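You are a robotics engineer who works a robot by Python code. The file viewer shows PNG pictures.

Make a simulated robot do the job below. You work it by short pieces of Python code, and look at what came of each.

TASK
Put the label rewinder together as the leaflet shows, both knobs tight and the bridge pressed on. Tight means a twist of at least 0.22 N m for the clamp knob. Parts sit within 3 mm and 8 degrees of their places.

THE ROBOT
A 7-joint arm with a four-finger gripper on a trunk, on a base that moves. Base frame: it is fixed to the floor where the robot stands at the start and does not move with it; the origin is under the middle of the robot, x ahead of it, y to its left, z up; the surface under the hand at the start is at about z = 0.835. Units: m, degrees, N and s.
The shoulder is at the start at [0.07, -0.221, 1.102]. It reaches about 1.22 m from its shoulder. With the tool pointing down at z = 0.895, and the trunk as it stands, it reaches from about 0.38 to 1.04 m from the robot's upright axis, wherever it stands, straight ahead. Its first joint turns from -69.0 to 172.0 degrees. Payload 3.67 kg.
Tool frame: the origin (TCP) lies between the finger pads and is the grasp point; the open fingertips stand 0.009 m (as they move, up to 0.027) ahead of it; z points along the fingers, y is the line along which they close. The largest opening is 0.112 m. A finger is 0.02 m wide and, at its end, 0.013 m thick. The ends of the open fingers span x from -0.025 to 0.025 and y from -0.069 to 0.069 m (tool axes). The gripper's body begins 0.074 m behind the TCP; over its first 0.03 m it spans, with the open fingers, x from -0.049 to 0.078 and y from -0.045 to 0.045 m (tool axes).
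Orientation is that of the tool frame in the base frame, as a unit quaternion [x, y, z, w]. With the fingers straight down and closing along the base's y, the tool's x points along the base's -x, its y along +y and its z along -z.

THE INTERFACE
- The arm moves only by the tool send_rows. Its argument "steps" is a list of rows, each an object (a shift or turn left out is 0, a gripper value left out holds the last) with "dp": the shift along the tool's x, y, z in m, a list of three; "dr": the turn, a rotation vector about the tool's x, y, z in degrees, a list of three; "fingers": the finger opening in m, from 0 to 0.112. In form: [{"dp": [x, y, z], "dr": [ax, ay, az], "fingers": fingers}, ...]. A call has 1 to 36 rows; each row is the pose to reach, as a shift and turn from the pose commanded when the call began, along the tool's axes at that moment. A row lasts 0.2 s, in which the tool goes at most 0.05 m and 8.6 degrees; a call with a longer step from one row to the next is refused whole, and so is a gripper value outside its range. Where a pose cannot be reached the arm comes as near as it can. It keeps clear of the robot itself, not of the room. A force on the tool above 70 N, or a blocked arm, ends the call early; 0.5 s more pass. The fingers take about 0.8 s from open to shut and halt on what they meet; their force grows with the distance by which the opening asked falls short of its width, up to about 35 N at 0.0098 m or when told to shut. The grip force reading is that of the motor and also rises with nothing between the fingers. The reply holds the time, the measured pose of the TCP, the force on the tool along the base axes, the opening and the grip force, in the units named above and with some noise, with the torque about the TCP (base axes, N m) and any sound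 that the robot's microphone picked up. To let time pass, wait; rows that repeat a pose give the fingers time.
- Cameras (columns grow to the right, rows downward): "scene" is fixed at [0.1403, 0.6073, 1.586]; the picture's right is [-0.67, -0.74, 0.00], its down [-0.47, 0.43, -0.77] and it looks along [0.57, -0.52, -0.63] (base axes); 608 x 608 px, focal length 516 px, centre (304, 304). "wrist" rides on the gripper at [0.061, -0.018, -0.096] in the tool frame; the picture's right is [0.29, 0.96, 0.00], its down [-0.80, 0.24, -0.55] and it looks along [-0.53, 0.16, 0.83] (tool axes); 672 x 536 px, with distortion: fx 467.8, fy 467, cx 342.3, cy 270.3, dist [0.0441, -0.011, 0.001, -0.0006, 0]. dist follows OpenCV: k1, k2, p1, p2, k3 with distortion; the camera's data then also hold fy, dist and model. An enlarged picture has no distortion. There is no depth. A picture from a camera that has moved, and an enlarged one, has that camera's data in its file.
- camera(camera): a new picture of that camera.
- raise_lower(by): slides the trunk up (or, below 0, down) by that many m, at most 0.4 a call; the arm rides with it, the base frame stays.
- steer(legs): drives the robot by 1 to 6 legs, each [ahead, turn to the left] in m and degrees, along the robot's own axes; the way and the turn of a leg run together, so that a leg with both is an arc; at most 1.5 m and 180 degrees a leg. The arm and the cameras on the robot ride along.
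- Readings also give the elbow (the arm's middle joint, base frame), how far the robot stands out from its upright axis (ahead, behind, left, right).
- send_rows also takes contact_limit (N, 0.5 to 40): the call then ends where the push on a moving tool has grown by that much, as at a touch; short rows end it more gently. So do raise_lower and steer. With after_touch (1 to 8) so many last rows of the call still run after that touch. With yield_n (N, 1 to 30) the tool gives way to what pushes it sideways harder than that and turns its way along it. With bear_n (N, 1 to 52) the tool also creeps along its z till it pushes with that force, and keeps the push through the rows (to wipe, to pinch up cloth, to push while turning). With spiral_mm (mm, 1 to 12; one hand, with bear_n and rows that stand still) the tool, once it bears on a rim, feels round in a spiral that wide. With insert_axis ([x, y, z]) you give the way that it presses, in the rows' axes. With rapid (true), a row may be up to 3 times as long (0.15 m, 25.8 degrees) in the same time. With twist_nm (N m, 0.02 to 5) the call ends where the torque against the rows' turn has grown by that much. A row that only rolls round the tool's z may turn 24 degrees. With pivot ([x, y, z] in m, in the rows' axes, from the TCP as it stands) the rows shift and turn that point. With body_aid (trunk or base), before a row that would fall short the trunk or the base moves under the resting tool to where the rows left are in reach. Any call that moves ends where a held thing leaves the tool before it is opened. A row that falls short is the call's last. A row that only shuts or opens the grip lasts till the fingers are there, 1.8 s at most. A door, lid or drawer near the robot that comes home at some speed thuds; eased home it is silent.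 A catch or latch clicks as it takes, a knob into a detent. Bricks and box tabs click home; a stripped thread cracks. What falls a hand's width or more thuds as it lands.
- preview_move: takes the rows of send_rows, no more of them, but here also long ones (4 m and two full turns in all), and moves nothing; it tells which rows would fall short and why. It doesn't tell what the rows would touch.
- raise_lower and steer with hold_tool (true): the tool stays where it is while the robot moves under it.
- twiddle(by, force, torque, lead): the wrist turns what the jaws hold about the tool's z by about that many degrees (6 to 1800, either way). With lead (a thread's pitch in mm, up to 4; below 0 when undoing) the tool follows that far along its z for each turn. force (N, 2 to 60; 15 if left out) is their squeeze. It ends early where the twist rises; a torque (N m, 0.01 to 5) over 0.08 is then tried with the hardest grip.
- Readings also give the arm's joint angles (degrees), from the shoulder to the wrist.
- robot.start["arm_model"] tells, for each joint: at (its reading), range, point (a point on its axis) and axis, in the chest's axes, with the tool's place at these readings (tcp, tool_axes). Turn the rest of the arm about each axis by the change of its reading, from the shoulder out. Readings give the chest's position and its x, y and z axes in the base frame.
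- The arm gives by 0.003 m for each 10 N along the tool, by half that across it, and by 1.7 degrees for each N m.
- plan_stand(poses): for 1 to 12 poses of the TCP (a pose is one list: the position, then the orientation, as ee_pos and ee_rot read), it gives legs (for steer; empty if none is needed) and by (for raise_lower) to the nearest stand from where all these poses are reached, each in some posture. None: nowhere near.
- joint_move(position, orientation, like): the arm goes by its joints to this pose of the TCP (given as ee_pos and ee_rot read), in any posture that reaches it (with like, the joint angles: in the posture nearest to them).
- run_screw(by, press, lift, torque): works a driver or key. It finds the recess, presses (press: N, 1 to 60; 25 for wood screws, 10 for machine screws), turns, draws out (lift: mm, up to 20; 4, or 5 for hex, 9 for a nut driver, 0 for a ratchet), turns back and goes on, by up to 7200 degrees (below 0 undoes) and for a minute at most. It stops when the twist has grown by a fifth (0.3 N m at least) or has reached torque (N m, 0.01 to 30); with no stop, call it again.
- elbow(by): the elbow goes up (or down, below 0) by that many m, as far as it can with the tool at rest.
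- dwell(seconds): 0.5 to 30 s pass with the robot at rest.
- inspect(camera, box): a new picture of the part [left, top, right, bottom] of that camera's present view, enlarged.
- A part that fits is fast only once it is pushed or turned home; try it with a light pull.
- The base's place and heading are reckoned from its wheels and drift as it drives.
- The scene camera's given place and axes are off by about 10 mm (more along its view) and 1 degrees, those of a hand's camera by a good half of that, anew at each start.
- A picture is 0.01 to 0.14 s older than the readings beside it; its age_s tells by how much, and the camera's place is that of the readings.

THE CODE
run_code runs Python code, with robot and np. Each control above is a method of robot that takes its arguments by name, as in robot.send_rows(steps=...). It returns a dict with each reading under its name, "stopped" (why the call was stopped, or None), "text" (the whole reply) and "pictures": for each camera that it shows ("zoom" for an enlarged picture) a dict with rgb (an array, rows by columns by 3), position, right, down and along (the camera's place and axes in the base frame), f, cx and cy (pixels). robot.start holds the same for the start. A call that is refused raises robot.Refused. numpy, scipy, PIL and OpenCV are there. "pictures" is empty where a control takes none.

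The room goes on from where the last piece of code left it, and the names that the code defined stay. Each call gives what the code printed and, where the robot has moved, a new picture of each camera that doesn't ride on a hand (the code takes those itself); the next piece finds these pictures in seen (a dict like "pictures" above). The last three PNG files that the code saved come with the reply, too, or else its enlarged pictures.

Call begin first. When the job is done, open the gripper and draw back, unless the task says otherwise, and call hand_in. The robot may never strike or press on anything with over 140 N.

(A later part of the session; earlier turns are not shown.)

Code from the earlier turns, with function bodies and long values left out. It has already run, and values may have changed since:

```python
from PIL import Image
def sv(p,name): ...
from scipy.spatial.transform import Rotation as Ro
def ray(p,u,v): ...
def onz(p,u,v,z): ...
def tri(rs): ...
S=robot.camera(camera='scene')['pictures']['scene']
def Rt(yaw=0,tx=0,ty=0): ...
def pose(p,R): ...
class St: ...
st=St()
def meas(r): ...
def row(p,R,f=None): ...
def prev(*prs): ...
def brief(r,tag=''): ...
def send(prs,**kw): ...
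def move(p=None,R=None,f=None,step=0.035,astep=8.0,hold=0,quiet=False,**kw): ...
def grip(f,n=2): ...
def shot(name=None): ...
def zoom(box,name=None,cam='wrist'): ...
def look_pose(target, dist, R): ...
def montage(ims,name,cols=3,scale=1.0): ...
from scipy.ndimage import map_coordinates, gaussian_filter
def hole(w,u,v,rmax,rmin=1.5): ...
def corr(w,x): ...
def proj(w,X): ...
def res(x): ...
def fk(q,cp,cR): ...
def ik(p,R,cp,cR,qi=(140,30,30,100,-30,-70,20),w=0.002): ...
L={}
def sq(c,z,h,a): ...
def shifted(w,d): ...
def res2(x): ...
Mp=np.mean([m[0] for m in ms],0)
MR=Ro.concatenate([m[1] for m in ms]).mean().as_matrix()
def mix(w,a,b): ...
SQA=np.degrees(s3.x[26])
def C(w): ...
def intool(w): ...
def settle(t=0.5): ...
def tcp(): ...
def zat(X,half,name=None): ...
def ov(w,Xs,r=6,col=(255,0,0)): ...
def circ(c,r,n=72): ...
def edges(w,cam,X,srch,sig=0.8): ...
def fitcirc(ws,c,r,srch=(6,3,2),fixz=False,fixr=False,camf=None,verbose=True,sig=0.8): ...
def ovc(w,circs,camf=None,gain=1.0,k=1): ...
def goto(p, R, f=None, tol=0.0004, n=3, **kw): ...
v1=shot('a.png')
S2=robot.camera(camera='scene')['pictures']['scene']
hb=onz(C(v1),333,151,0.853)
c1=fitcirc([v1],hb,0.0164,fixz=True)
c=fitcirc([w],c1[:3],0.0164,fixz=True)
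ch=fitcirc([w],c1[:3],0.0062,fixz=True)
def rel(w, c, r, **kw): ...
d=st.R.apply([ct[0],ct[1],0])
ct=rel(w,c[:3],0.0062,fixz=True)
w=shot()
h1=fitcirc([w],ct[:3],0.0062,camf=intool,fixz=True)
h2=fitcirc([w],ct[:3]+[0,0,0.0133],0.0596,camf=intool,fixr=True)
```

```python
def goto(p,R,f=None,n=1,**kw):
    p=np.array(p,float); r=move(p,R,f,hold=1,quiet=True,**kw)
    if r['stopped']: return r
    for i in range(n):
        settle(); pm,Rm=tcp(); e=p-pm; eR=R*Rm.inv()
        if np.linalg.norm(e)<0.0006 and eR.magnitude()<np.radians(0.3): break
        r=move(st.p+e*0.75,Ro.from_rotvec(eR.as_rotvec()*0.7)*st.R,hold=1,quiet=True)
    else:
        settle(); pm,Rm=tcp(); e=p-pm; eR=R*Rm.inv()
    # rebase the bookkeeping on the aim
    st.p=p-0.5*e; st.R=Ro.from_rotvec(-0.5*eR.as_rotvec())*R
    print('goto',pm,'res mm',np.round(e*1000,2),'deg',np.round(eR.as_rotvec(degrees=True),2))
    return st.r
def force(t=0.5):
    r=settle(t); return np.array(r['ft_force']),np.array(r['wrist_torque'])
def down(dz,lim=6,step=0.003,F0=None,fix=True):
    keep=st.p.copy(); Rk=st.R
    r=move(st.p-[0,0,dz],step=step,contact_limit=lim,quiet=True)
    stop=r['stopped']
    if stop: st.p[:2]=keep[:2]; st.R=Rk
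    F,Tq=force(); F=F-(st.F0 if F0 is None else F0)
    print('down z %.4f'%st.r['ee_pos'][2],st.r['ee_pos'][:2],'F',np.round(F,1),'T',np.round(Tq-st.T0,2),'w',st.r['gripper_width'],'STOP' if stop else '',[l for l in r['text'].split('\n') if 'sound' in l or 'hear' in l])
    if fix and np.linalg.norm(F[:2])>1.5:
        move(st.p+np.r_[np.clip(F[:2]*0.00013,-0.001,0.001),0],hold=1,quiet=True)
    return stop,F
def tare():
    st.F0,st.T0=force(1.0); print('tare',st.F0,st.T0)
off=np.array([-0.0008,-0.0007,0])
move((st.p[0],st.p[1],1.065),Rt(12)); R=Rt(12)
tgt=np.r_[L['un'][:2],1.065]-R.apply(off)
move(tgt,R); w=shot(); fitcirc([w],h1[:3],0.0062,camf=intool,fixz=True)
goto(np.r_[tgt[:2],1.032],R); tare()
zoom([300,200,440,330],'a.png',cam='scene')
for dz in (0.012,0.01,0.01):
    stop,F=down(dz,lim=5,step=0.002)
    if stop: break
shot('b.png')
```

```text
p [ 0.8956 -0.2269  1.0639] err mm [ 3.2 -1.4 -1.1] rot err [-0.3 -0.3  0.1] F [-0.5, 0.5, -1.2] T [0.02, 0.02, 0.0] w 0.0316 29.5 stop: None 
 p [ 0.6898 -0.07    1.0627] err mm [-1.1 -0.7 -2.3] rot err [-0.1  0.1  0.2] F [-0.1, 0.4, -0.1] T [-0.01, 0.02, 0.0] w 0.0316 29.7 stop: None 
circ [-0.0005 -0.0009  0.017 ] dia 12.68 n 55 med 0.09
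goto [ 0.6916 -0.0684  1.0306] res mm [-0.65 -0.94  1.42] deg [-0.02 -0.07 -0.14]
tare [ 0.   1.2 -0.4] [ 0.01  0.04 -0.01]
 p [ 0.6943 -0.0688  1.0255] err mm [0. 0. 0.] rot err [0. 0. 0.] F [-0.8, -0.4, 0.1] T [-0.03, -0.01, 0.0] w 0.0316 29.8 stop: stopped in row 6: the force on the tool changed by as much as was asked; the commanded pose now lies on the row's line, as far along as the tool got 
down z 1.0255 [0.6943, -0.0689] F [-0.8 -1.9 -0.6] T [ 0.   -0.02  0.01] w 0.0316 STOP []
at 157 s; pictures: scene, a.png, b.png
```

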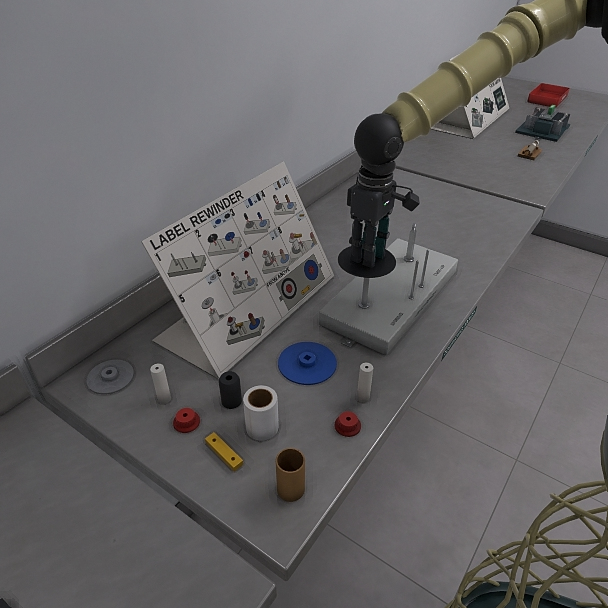

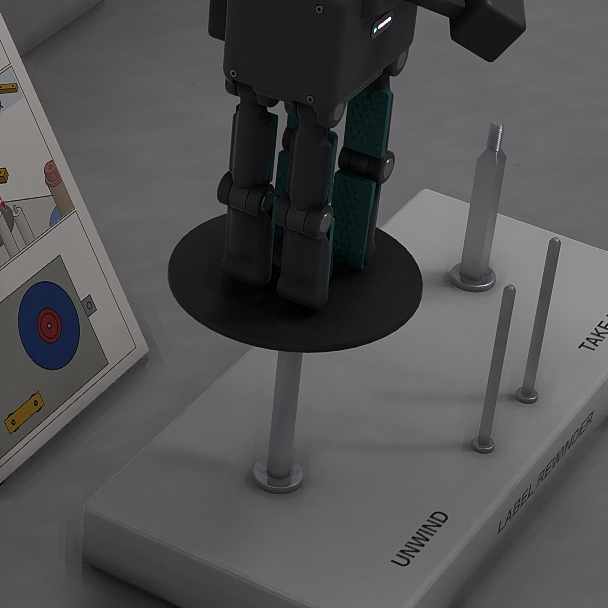

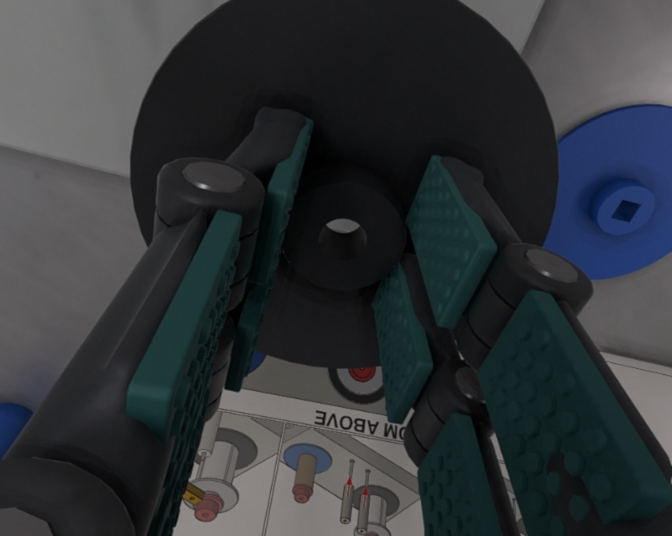

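```python
def servo(xy,z_end,R=None,dz=0.004,n=None,gain=0.7,lim=5,verbose=True):
    # descend in small steps, steering the measured TCP onto xy
    R=st.R if R is None else R
    settle(); pm,Rm=tcp()
    n=n or max(1,int(round((pm[2]-z_end)/dz)))
    for i in range(n):
        e=np.asarray(xy)-pm[:2]; d=np.r_[gain*e,(z_end-pm[2])/(n-i)]; eR=(R*Rm.inv()).as_rotvec()
        r=move(st.p+d,Ro.from_rotvec(0.5*eR)*st.R,step=0.003,contact_limit=lim,quiet=True)
        if r['stopped']: print('servo stopped'); return True
        settle(); pm,Rm=tcp()
        if verbose: print('  z %.4f'%pm[2],'err',np.round((pm[:2]-xy)*1000,2),'ee err',np.round((np.array(st.r['ee_pos'][:2])-xy)*1000,1),np.round((Rm*R.inv()).as_rotvec(degrees=True),2))
    return False
print(tcp()[0])
move(st.p+[0,0,0.022],hold=1)
servo(tgt[:2],1.028,R=Rt(12))
tare()
for dz in (0.008,0.008,0.008):
    stop,F=down(dz,lim=5,step=0.002)
    if stop: break
shot('b.png')
```

```text
[ 0.6936 -0.0679  1.026 ]
 p [ 0.6938 -0.0671  1.0467] err mm [ 2.7  2.  -0.8] rot err [-0.   0.2  0.1] F [-0.4, -0.8, -0.3] T [0.01, 0.01, -0.01] w 0.0316 30.3 stop: None 
  z 1.0437 err [ 0.34 -0.49] ee err [ 1.2 -1.2] [0.02 0.12 0.11]
  z 1.0391 err [0.1  0.35] ee err [0.6 0.4] [-0.23 -0.22  0.1 ]
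  z 1.0356 err [ 1.09 -0.33] ee err [0.6 0.2] [-0.25 -0.26  0.1 ]
  z 1.0317 err [-0.15  0.03] ee err [-0.  -0.5] [-0.06  0.03 -0.2 ]
  z 1.0271 err [-0.64 -1.76] ee err [-0.8 -1.3] [-0.13  0.03 -0.22]
tare [ 0.8 -0.1 -0.6] [-0.01  0.    0.  ]
down z 1.0195 [0.6904, -0.0698] F [-0.4 -0.2 -0.2] T [-0.02 -0.04  0.02] w 0.0316  []
down z 1.0125 [0.6904, -0.0703] F [-1.  -0.4  1.2] T [0. 0. 0.] w 0.0316  []
down z 1.0031 [0.6912, -0.0691] F [-0.5 -1.7 -0.4] T [-0.02  0.01 -0.03] w 0.0316  []
at 171 s; pictures: scene, b.png
```

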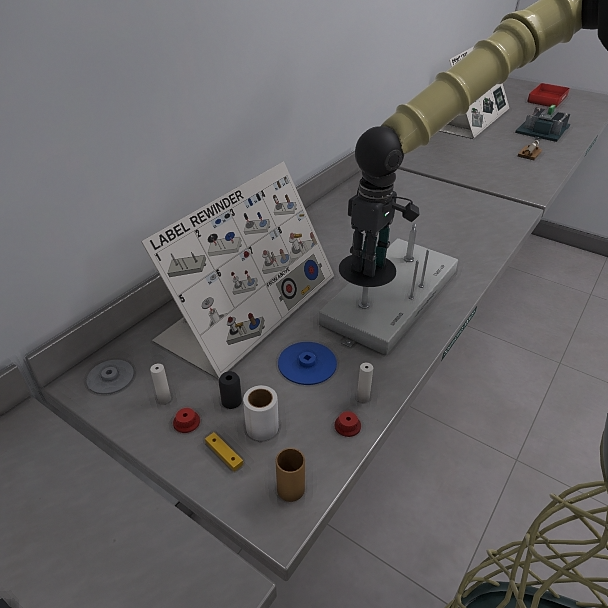

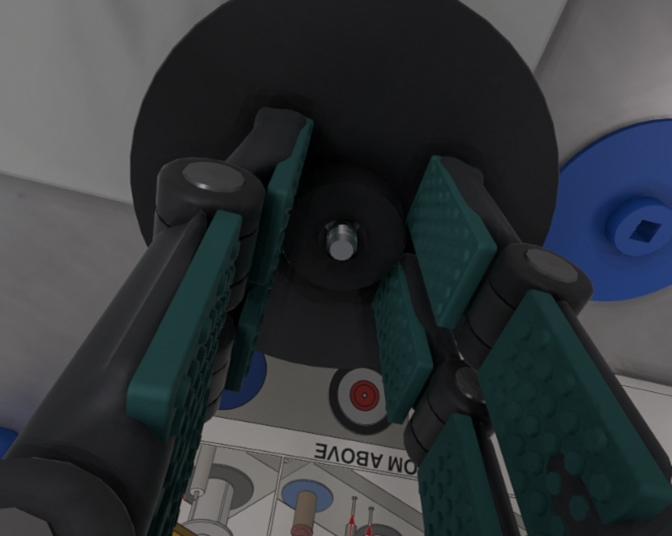

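```python
def slide(z_end,dz=0.015,lim=8,step=0.003,tries=3):
    bad=0
    while st.r['ee_pos'][2]>z_end+0.0012:
        stop,F=down(min(dz,st.r['ee_pos'][2]-z_end),lim=lim,step=step)
        if stop:
            bad+=1
            if bad>=tries: return True
    return False
slide(0.924,tries=1)
shot('a.png'); zoom([300,200,440,330],'b.png',cam='scene')
```

```text
down z 0.9882 [0.6895, -0.0712] F [0.6 3.1 0.5] T [ 0.08 -0.02  0.  ] w 0.0316  []
down z 0.9745 [0.6917, -0.0686] F [-3.9  1.1  0.1] T [ 0.03  0.09 -0.01] w 0.0316  []
down z 0.9604 [0.6903, -0.0677] F [ 0.8 -1.3 -0.1] T [-0.04  0.01  0.  ] w 0.0316  []
down z 0.9442 [0.6906, -0.0715] F [2.  1.3 0.2] T [ 0.03 -0.09 -0.01] w 0.0316  []
down z 0.9286 [0.6908, -0.0699] F [-0.7 -0.2  0. ] T [0.07 0.02 0.03] w 0.0316  []
down z 0.9233 [0.6905, -0.0688] F [-0.8  0.1  0.1] T [-0.01  0.01  0.  ] w 0.0316  []
at 184 s; pictures: scene, a.png, b.png
```

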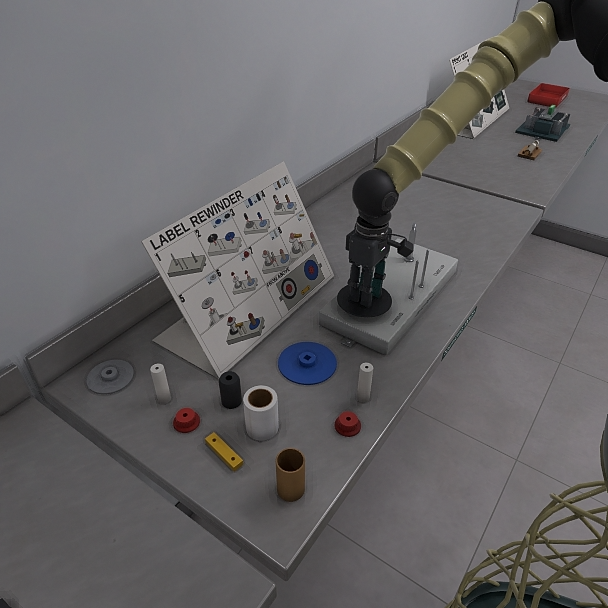

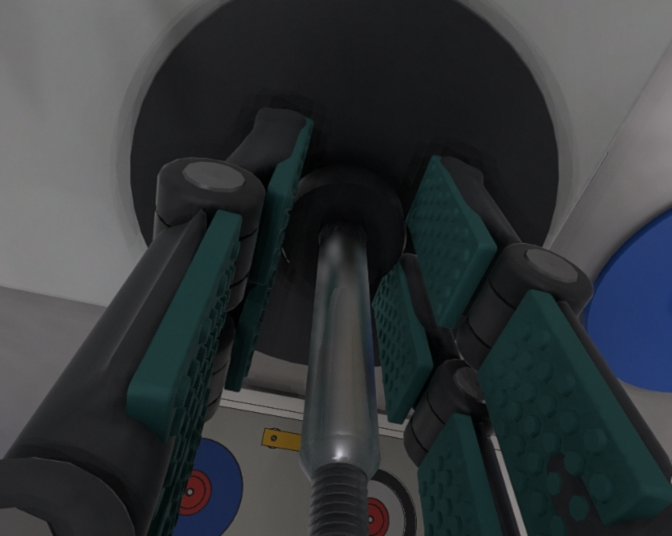

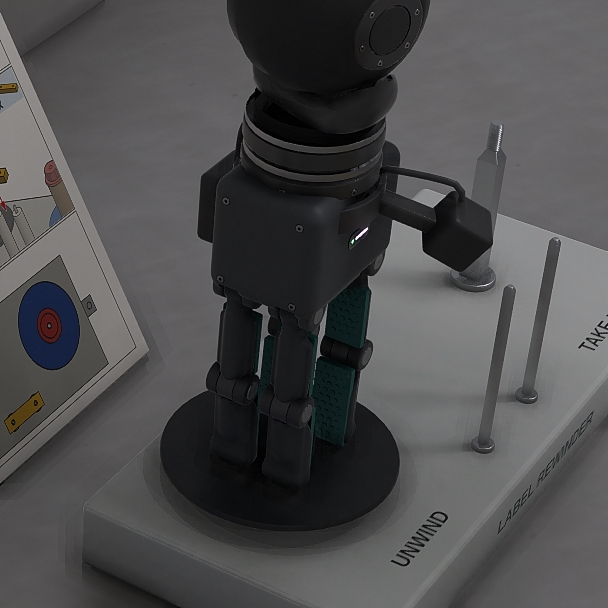

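```python
stop,F=down(0.014,lim=4,step=0.0015); print(tcp()[0])
grip(0.046,3)
move(st.p+[0,0,0.05],step=0.01,contact_limit=8); move(st.p+[0,0,0.06],hold=1); settle(); w=shot()
x=fitcirc([w],np.r_[L['un'][:2],0.884],0.0596,fixr=True,srch=(10,4,2))
Image.fromarray(ovc(w,[x],gain=1.4)).save('a.png'); zoom([320,250,420,350],'b.png',cam='scene')
```

```text
p [ 0.6902 -0.0694  0.9177] err mm [0. 0. 0.] rot err [0. 0. 0.] F [0.1, 0.6, -1.3] T [0.02, -0.02, 0.0] w 0.0316 30.5 stop: stopped in row 8: the force on the tool changed by as much as was asked; the commanded pose now lies on the row's line, as far along as the tool got 
down z 0.9178 [0.6903, -0.0693] F [-0.3  0.  -0.6] T [-0.02  0.01  0.02] w 0.0316 STOP []
[ 0.6899 -0.0694  0.9178]
grip p [ 0.6901 -0.0692  0.9175] err mm [ 2.1  0.7 -0.2] rot err [-0.2 -0.  -0.1] F [0.1, -0.6, -0.1] T [0.03, -0.02, 0.06] w 0.0454 0.0 stop: None 
 p [ 0.6917 -0.0692  0.9675] err mm [ 3.7  0.7 -0.2] rot err [-0.3 -0.  -0.1] F [0.2, 0.9, -0.1] T [0.02, -0.01, 0.03] w 0.0454 0.1 stop: None 
 p [ 0.6894 -0.068   1.0268] err mm [ 1.4  1.9 -0.9] rot err [-0.3 -0.  -0.1] F [-0.4, -0.7, -0.2] T [0.05, -0.02, 0.01] w 0.0454 0.0 stop: None 
circ [ 0.6921 -0.0708  0.883 ] dia 119.20 n 52 med 0.1
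at 192 s; pictures: scene, a.png, b.png
```

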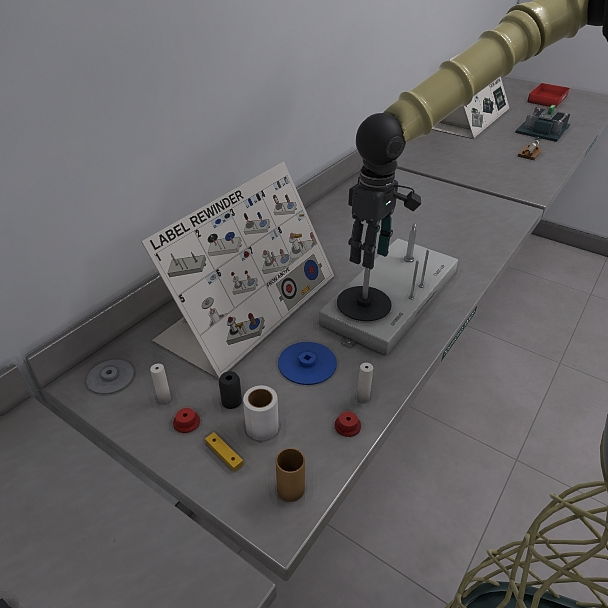

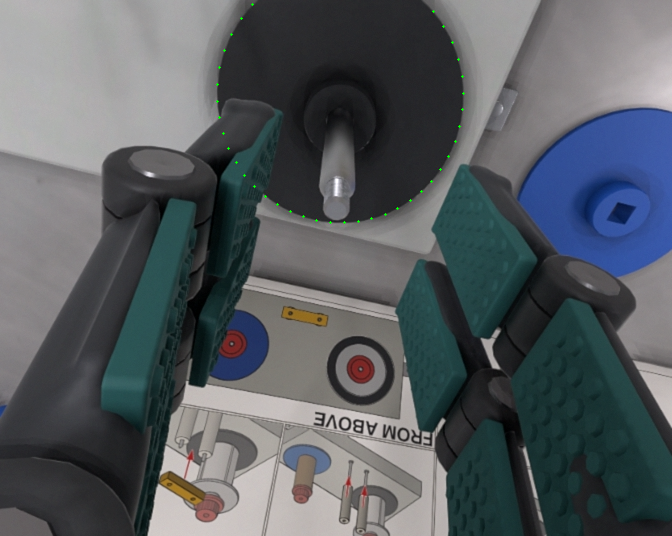

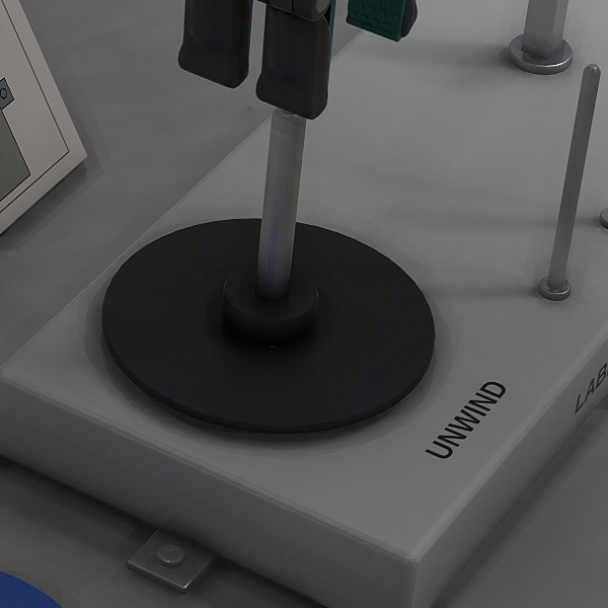

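```python
move((0.69,-0.06,1.05),Rt(12),f=0.07)
vv=[];zz=[]
for p,yaw in (((0.65,0.11,1.0),12),((0.668,0.117,0.93),12),((0.668,0.117,0.93),-35)):
    r=move(p,Rt(yaw),hold=1); settle(); vv.append(shot()); zz.append(zat([0.668,0.117,0.853],60))
hb=np.array([0.668,0.117,0.853])
c3=fitcirc(vv,hb-[0,0,0.0133],0.0596,srch=(14,6,3,2)); c1=fitcirc(vv,c3[:3]+[0,0,0.0133],0.0164)
montage([ovc(vv[1],[c1,c3]),ovc(zz[0],[c1],gain=1.5),ovc(zz[1],[c1],gain=1.5),ovc(zz[2],[c1],gain=1.5)],'a.png',2)
```

```text
p [ 0.6915 -0.0577  1.0505] err mm [1.5 2.3 0.5] rot err [ 0.1  0.1 -0.2] F [-0.3, 0.7, 0.2] T [0.0, 0.01, 0.03] w 0.0695 0.1 stop: None 
 p [0.6508 0.111  0.9994] err mm [ 0.8  1.  -0.6] rot err [-0.   0.1 -0.2] F [0.2, 0.5, 0.0] T [0.04, -0.03, -0.02] w 0.0695 0.0 stop: None 
 p [0.6728 0.1174 0.9265] err mm [ 4.8  0.4 -3.5] rot err [-0.   0.2 -0.2] F [0.0, 1.2, -0.4] T [-0.04, 0.0, 0.03] w 0.0695 0.0 stop: None 
 p [0.6719 0.1179 0.9283] err mm [ 3.9  0.9 -1.7] rot err [-0.2  0.2 -0.3] F [0.5, -0.4, 0.2] T [0.01, 0.0, 0.01] w 0.0695 0.2 stop: None 
circ [0.6727 0.115  0.8364] dia 120.99 n 178 med 0.43
circ [0.673  0.1149 0.8488] dia 33.85 n 216 med 0.52
at 200 s; pictures: scene, a.png
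```

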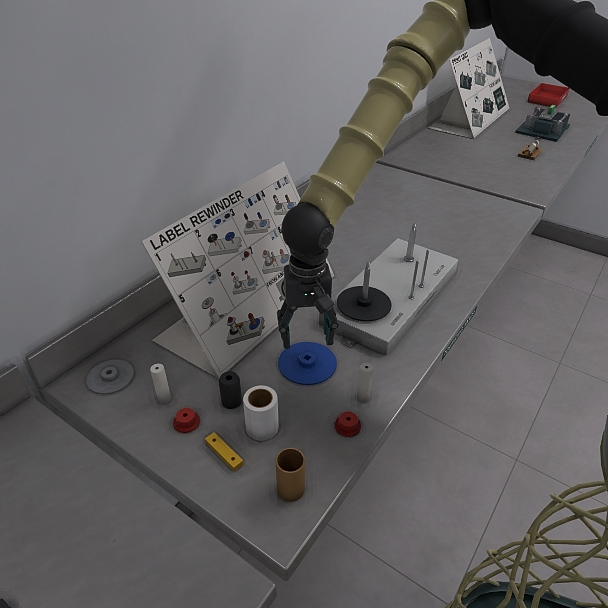

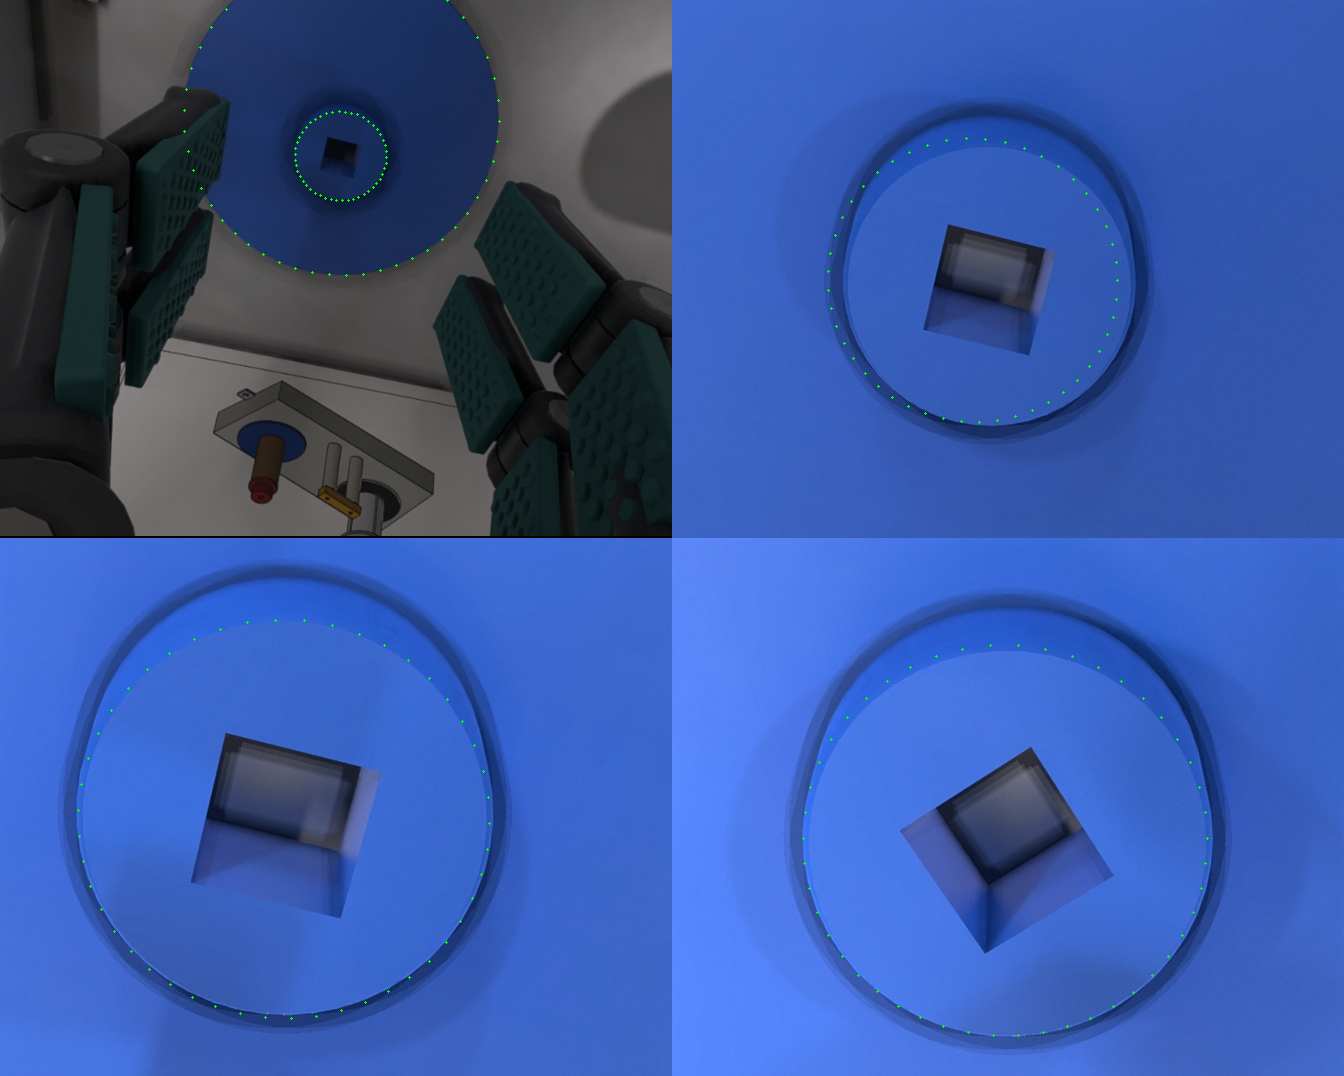

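```python
def sqfit(cam,uvs,z):
    X=np.array([onz(cam,u,v,z) for u,v in uvs]); c=X.mean(0); d=X-c
    a=np.angle(np.sum(np.exp(4j*(np.arctan2(d[:,1],d[:,0])-np.pi/4))))/4
    return c,np.degrees(a),np.linalg.norm(d,axis=1).mean()*np.sqrt(2)
cs=[[(276,224),(384,251),(357,355),(251,329)],[(225,195),(381,234),(340,380),(191,344)],[(359,209),(442,337),(314,415),(228,292)]]
for z,cn in zip(zz,cs):
    print(sqfit(C(z),cn,0.853), np.round((z['position']-z['ee'][1].apply(Mp)-z['ee'][0])*1000,1))
print(st.r['text'])
```

```text
(array([0.6713, 0.1163, 0.853 ]), np.float64(13.947944759899714), np.float64(0.012683164876642151)) [ 0.6 -0.2  0.4]
(array([0.6715, 0.1143, 0.853 ]), np.float64(13.987394805536168), np.float64(0.012621434085972301)) [-0.5 -0.2  0.1]
(array([0.6718, 0.1157, 0.853 ]), np.float64(14.095087268232854), np.float64(0.01264766676601059)) [ 0.2 -1.1  0.8]
time: 200.0
ee_pos: [0.6719, 0.1178, 0.9283]
ee_rot: [0.302, 0.953, -0.002, -0.001]
ft_force: [-0.3, 0.2, -0.2]
mean force: [-0.16, 0.12, -0.14]
wrist_torque: [0.02, 0.0, -0.01]
gripper_width: 0.0695
finger_force: 0.0
joint angles: [113.5, 40.9, 36.9, 115.1, -87.6, -49.7, 129.7]
elbow: [0.6629, -0.2502, 1.4584]
trunk travel left (down, up): [-0.773, 0.067]
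robot x, y, heading: [-0.001, -0.0014, 29.8]
stands out: [0.706, 0.28, 0.3, 0.643]
chest position: [0.0011, 0.0005, 1.3256]
chest axes: [[0.8693, 0.4943, -0.0002], [-0.4943, 0.8693, 0.0005], [0.0004, -0.0003, 1.0]]
at 200 s; pictures: none, as the robot has not moved
```

```python
def toolpose(w):
    m=mix(w,.5,.5); R=Ro.from_matrix(np.array([m['right'],m['down'],m['along']]).T@MR.T); return m['position']-R.apply(Mp),R
def zt(Xt,half,name=None):
    w=shot(); u,v=proj(intool(w),Xt)[0]
    u=np.clip(u,half,672-half); v=np.clip(v,half,536-half)
    return zoom([u-half,v-half,u+half,v+half],name)
hb=np.array([0.6715,0.1154,0.853])
goto((*hb[:2],0.888),Rt(14),f=0.046)
w=shot(); ct=rel(w,hb,0.0164,fixr=True,srch=(8,4,2)); 
Image.fromarray(ovc(w,[ct],camf=intool,gain=1.3)).save('a.png')
```

```text
goto [0.6727 0.1155 0.8882] res mm [-1.16 -0.07 -0.21] deg [-0.13  0.15  0.15]
circ [ 0.0056 -0.001   0.0287] dia 32.80 n 70 med 0.55
at 204 s; pictures: scene, a.png
```

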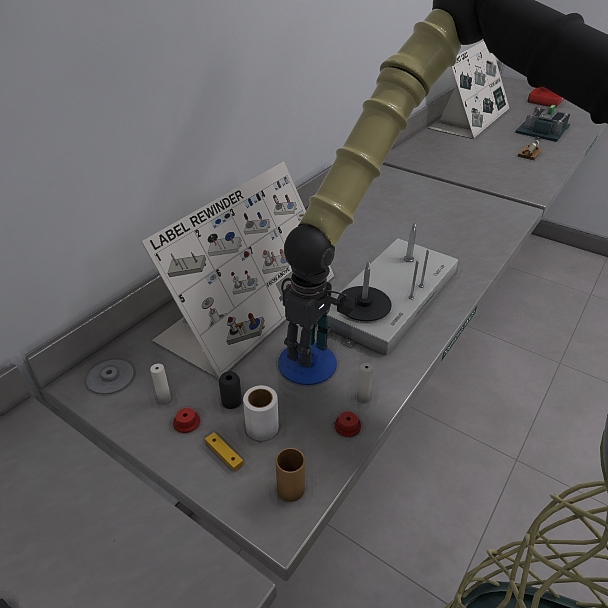

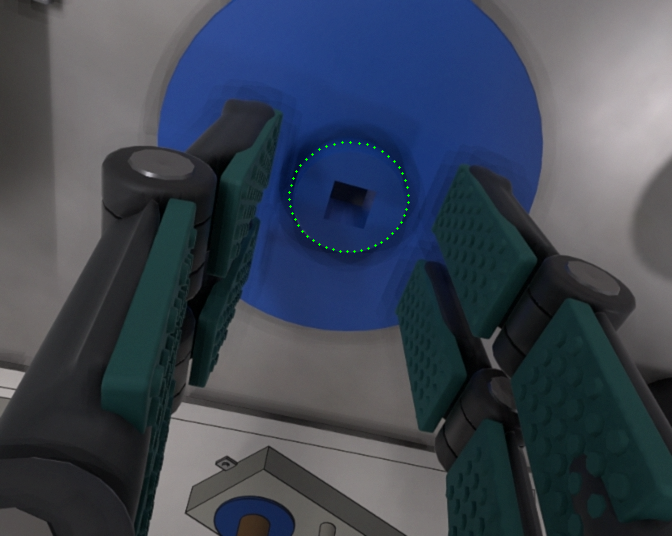

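```python
ct=rel(w,hb-[0,0,0.0133],0.0596,fixr=True,srch=(8,4,2))
d=st.R.apply([ct[0]+0.0007,ct[1]+0.0005,0])
r=move(st.p+d+[0,0,-(ct[2]-0.0305)],step=0.004,contact_limit=4,hold=1)
settle(); w=shot(); ct=rel(w,hb-[0,0,0.0133],0.0596,fixr=True,srch=(8,4,2))
if np.hypot(ct[0]+0.0007,ct[1]+0.0005)<0.003:
    grip(0.036); grip(0.022,3)
    r=move(st.p+[0,0,0.03],step=0.01,hold=1); settle(); w=shot()
    h2=fitcirc([w],ct[:3],0.0596,camf=intool,fixr=True,srch=(8,4,2))
    z=zt(h2[:3]-[0,0,0.0133],50); Image.fromarray(np.clip(z['rgb']*1.6,0,255).astype(np.uint8)).save('b.png')
Image.fromarray(ovc(w,[h2],camf=intool,gain=1.3)).save('a.png')
```

```text
circ [0.0009 0.0006 0.049 ] dia 119.20 n 44 med 0.14
 p [0.6699 0.1168 0.8701] err mm [-0.3  0.7  0.5] rot err [ 0.1  0.1 -0.1] F [-1.1, -0.1, -0.1] T [0.0, -0.01, 0.01] w 0.0456 0.0 stop: None 
circ [-0.0014 -0.0012  0.0307] dia 119.20 n 51 med 0.27
grip p [0.6703 0.1166 0.8704] err mm [0.1 0.5 0.8] rot err [ 0.1  0.1 -0.1] F [0.0, -0.3, 0.5] T [0.01, 0.03, 0.03] w 0.0356 0.0 stop: None 
grip p [0.6703 0.1168 0.8702] err mm [0.1 0.7 0.6] rot err [ 0.1  0.1 -0.1] F [0.7, -0.6, 1.5] T [-0.08, 0.04, -0.02] w 0.0295 21.2 stop: None 
 p [0.6691 0.1172 0.9   ] err mm [-1.1  1.1  0.4] rot err [ 0.2  0.1 -0.1] F [-0.7, -0.9, -0.4] T [0.0, -0.01, 0.0] w 0.0295 21.0 stop: None 
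circ [ 0.0003 -0.0002  0.0309] dia 119.20 n 41 med 0.27
at 209 s; pictures: scene, b.png, a.png
```

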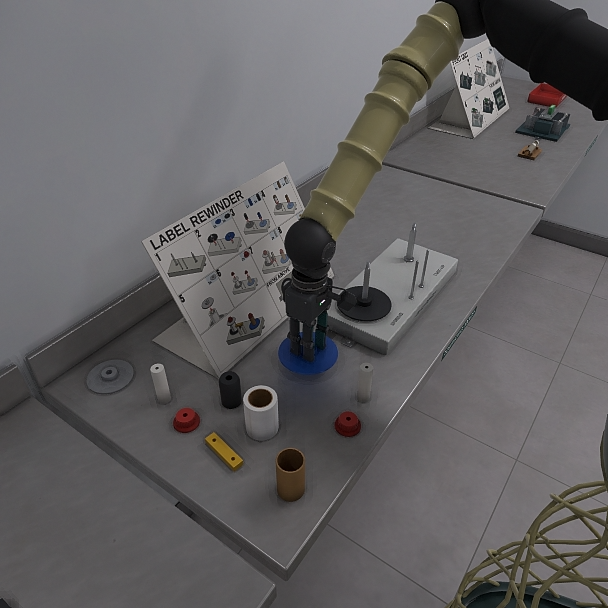

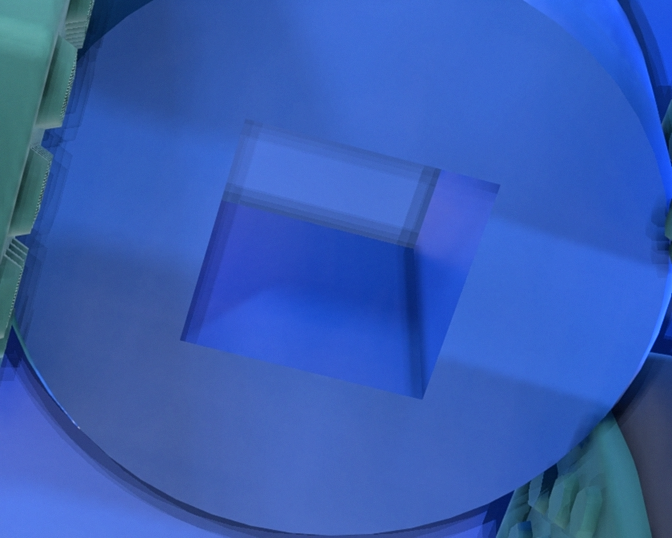

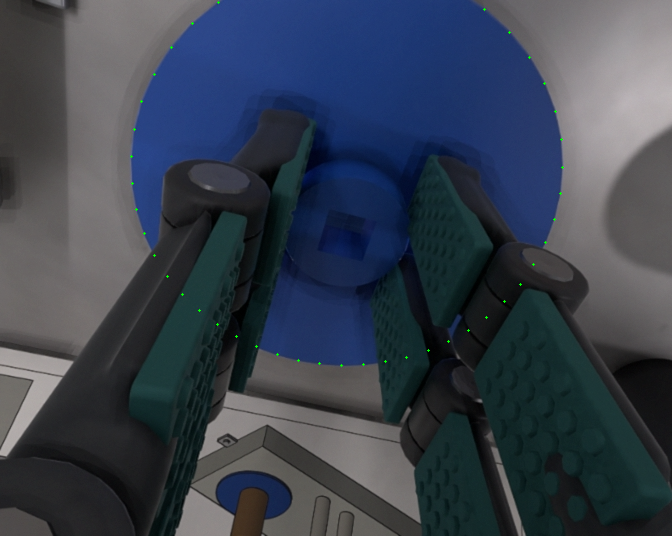

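```python
c,a,sd=sqfit(intool(z),[(245,119),(501,184),(423,399),(180,340)],0.0176); print(c,a,sd)
grip(0.019,2)
def yaw_for(a_tool):  # tool yaw that puts a square at angle a_tool (tool frame) onto SQA
    return SQA+a_tool
yaw=yaw_for(a); R=Rt(yaw); v=R.apply([np.cos(np.radians(a)),np.sin(np.radians(a)),0]); print('square dir in world',np.degrees(np.arctan2(v[1],v[0]))%90)
off=np.array([(c[0]+h2[0])/2,(c[1]+h2[1])/2,0])
move((st.p[0],st.p[1],1.07))
tgt=np.r_[L['tk'][:2],1.07]-R.apply(off)
move(tgt,R); settle(); w=shot(); fitcirc([w],h2[:3],0.0596,camf=intool,fixr=True)
move(np.r_[tgt[:2],1.04],R)
servo(tgt[:2],L['tk'][2]+0.035+0.003,R=R)
tare()
for dz in (0.008,0.008,0.008,0.008):
    stop,F=down(dz,lim=5,step=0.002)
    if stop: break
shot('b.png')
```

```text
[ 0.0005 -0.0001  0.0176] -0.5635485681350292 0.012700738009245259
grip p [0.6697 0.1174 0.9004] err mm [-0.5  1.3  0.8] rot err [-0.2 -0.3  0.1] F [-0.7, -0.8, -0.7] T [0.01, 0.0, 0.02] w 0.0295 33.8 stop: None 
square dir in world 12.990848839878282
 p [0.6699 0.1147 1.0683] err mm [-0.3 -1.4 -1.7] rot err [-0.1 -0.4 -0.1] F [0.7, -0.5, -1.3] T [0.0, 0.03, 0.0] w 0.0295 34.4 stop: None 
 p [ 0.7411 -0.2803  1.073 ] err mm [0.1 3.8 3. ] rot err [-0.2 -0.3  0.2] F [-0.5, -0.3, -0.4] T [-0.02, 0.03, 0.04] w 0.0295 34.4 stop: None 
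circ [ 0.0002 -0.0002  0.0309] dia 119.20 n 45 med 0.33
 p [ 0.7421 -0.2818  1.0427] err mm [1.1 2.3 2.7] rot err [-0.1 -0.1  0.2] F [-0.8, 1.1, -1.4] T [0.02, 0.01, -0.02] w 0.0295 33.7 stop: None 
  z 1.0379 err [ 0.43 -0.18] ee err [ 0.  -0.8] [-0.2  -0.23  0.19]
  z 1.0332 err [0.5  1.63] ee err [0.3 1.3] [0.13 0.15 0.15]
  z 1.0291 err [-0.15 -1.32] ee err [-0.5 -0.8] [ 0.14  0.17 -0.32]
  z 1.0254 err [-1.33 -1.8 ] ee err [-2.5 -1.9] [ 0.07 -0.03 -0.04]
  z 1.0217 err [-0.07 -0.83] ee err [ 0.8 -1.1] [ 0.11 -0.05  0.02]
  z 1.0186 err [-0.73  0.43] ee err [-1.2  0.5] [ 0.1  -0.01 -0.01]
  z 1.0155 err [-0.67  0.34] ee err [-0.3 -0.2] [0.06 0.01 0.02]
tare [ 0.4  1.2 -0.4] [-0.03  0.04 -0.01]
down z 1.0058 [0.7408, -0.2838] F [-1.  -0.6  0.8] T [ 0.03 -0.05  0.02] w 0.0295  []
down z 0.9982 [0.7419, -0.283] F [ 0.  -2.   0.3] T [ 0.06 -0.06  0.03] w 0.0295  []
down z 0.9895 [0.7417, -0.2849] F [-2.6 -1.1  1.9] T [ 0.05  0.   -0.01] w 0.0295  []
down z 0.9816 [0.7402, -0.2845] F [-0.5 -0.6 -0.4] T [ 0.01 -0.01  0.  ] w 0.0295  []
at 237 s; pictures: scene, b.png
```

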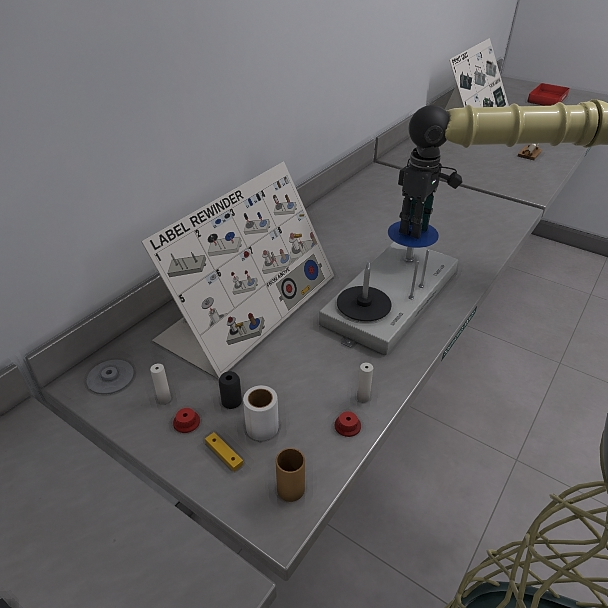

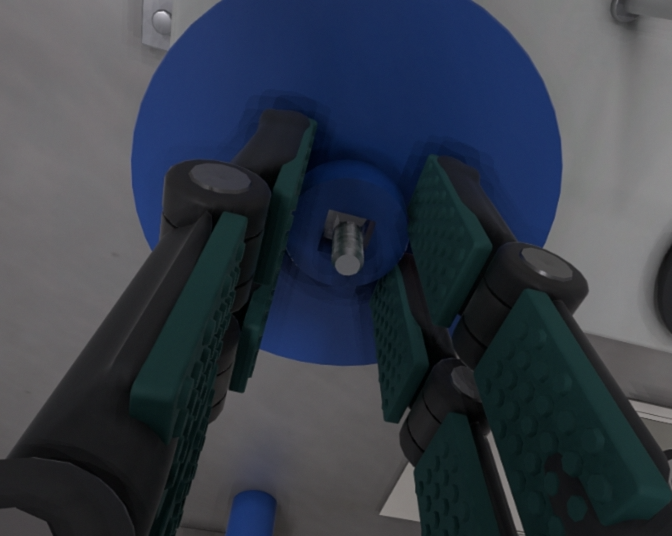

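```python
if not slide(0.920,tries=1):
    stop,F=down(0.014,lim=4,step=0.0015); print(tcp()[0])
    grip(0.046,3)
    move(st.p+[0,0,0.05],step=0.01,contact_limit=8); move(st.p+[0,0,0.06],hold=1); settle(); w=shot()
    x=fitcirc([w],np.r_[L['tk'][:2],0.884],0.0596,fixr=True,srch=(10,4,2))
    Image.fromarray(ovc(w,[x],gain=1.4)).save('a.png')
zoom([360,210,460,310],'b.png',cam='scene')
```

```text
down z 0.9664 [0.7415, -0.285] F [ 0.4 -0.9 -0.4] T [ 0.03 -0.04  0.  ] w 0.0295  []
down z 0.9524 [0.7413, -0.2853] F [-3.6  0.   0.9] T [0.07 0.01 0.02] w 0.0295  []
down z 0.9393 [0.7391, -0.2843] F [-0.7 -1.8 -1.1] T [ 0.03 -0.08  0.  ] w 0.0295  []
down z 0.9231 [0.7383, -0.2844] F [2.7 0.3 1.1] T [ 0.09 -0.09  0.05] w 0.0295  []
down z 0.9199 [0.7397, -0.2849] F [-1.1  0.1 -0.3] T [ 0.14 -0.03 -0.01] w 0.0295  []
 p [ 0.7408 -0.2843  0.9133] err mm [0. 0. 0.] rot err [0. 0. 0.] F [-2.9, 0.5, -1.0] T [0.06, 0.08, 0.05] w 0.0295 34.3 stop: stopped in row 7: the force on the tool changed by as much as was asked; the commanded pose now lies on the row's line, as far along as the tool got 
down z 0.9133 [0.7409, -0.2843] F [-2.   0.6 -0.5] T [ 0.07  0.01 -0.01] w 0.0295 STOP []
[ 0.7408 -0.2841  0.9136]
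grip p [ 0.741  -0.2849  0.9133] err mm [ 0.6 -0.2  0. ] rot err [0.1 0.  0.2] F [-0.4, 0.2, -0.3] T [0.0, 0.01, -0.02] w 0.0459 0.1 stop: None 
 p [ 0.7393 -0.2857  0.9656] err mm [-1.1 -1.   2.3] rot err [0.1 0.  0.2] F [0.3, -0.3, 0.1] T [0.0, 0.0, 0.02] w 0.0459 0.0 stop: None 
 p [ 0.7386 -0.2856  1.0229] err mm [-1.8 -0.9 -0.4] rot err [0.1 0.  0.2] F [-0.3, 0.1, 0.1] T [0.04, 0.0, 0.02] w 0.0459 0.1 stop: None 
circ [ 0.741  -0.2845  0.8832] dia 119.20 n 51 med 0.09
at 254 s; pictures: scene, a.png, b.png
```

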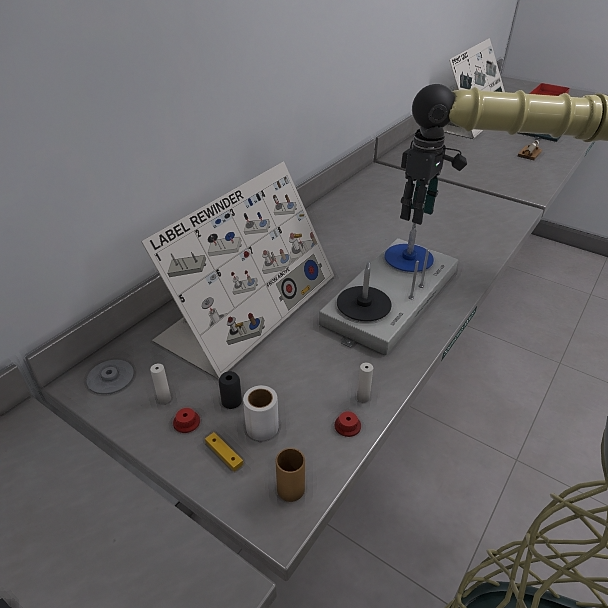

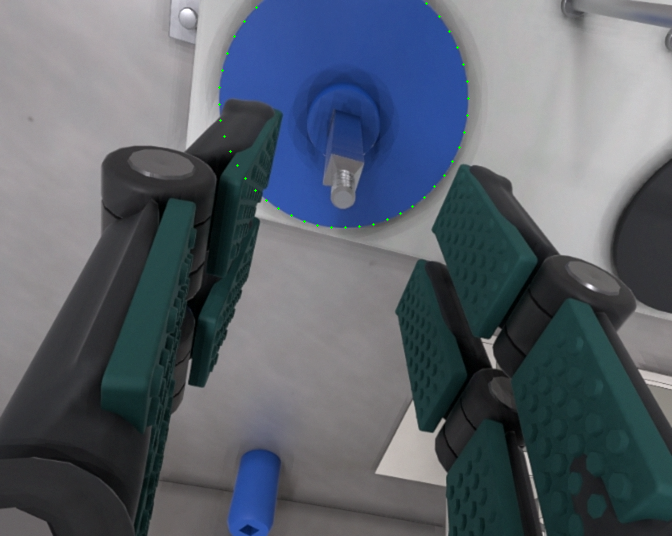

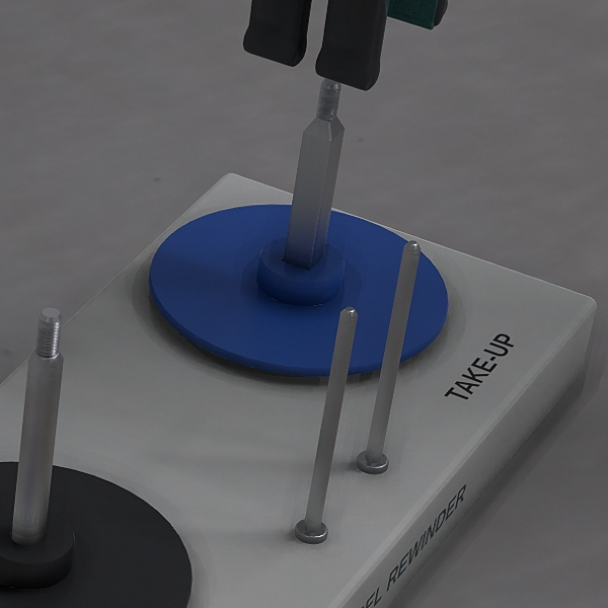

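```python
move(st.p+[0,0,0.04],f=0.06)
move((0.68,0.28,1.06),Rt(5))
vv=[]
for p,yaw in (((0.65,0.29,1.0),5),((0.693,0.29,0.975),-30),((0.693,0.29,0.96),5)):
    r=move(p,Rt(yaw),hold=1); settle(); vv.append(shot())
z=zat([0.693,0.2894,0.895],70)
ch=fitcirc(vv,[0.693,0.2894,0.90],0.0062,srch=(6,3,2))
montage([ovc(v,[ch],gain=1.4) for v in vv]+[ovc(z,[ch],gain=2)],'a.png',2)
zoom([195,350,295,450],'b.png',cam='scene')
```

```text
p [ 0.7389 -0.2834  1.0623] err mm [-1.5  1.3 -1. ] rot err [0.1 0.  0.2] F [-0.2, -0.5, -0.1] T [0.02, -0.02, 0.0] w 0.0601 0.1 stop: None 
 p [0.6802 0.2786 1.0591] err mm [ 0.2 -1.4 -0.9] rot err [-0.3 -0.1 -0.2] F [0.2, -0.6, -0.1] T [0.01, 0.02, 0.0] w 0.0601 0.1 stop: None 
 p [0.6488 0.2899 0.9974] err mm [-1.2 -0.1 -2.6] rot err [-0.3 -0.1 -0.2] F [0.3, 0.4, 0.9] T [0.02, 0.03, -0.02] w 0.0601 0.1 stop: None 
 p [0.6934 0.2885 0.9737] err mm [ 0.4 -1.5 -1.3] rot err [-0.4 -0.1  0.2] F [-0.9, 0.3, 0.0] T [-0.02, 0.01, -0.02] w 0.0601 0.0 stop: None 
 p [0.6923 0.2901 0.9584] err mm [-0.7  0.1 -1.6] rot err [-0.2 -0.   0.2] F [-0.5, 1.7, -0.2] T [-0.04, 0.0, -0.02] w 0.0601 0.1 stop: None 
circ [0.6919 0.289  0.9011] dia 12.44 n 216 med 0.23
at 267 s; pictures: scene, a.png, b.png
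```

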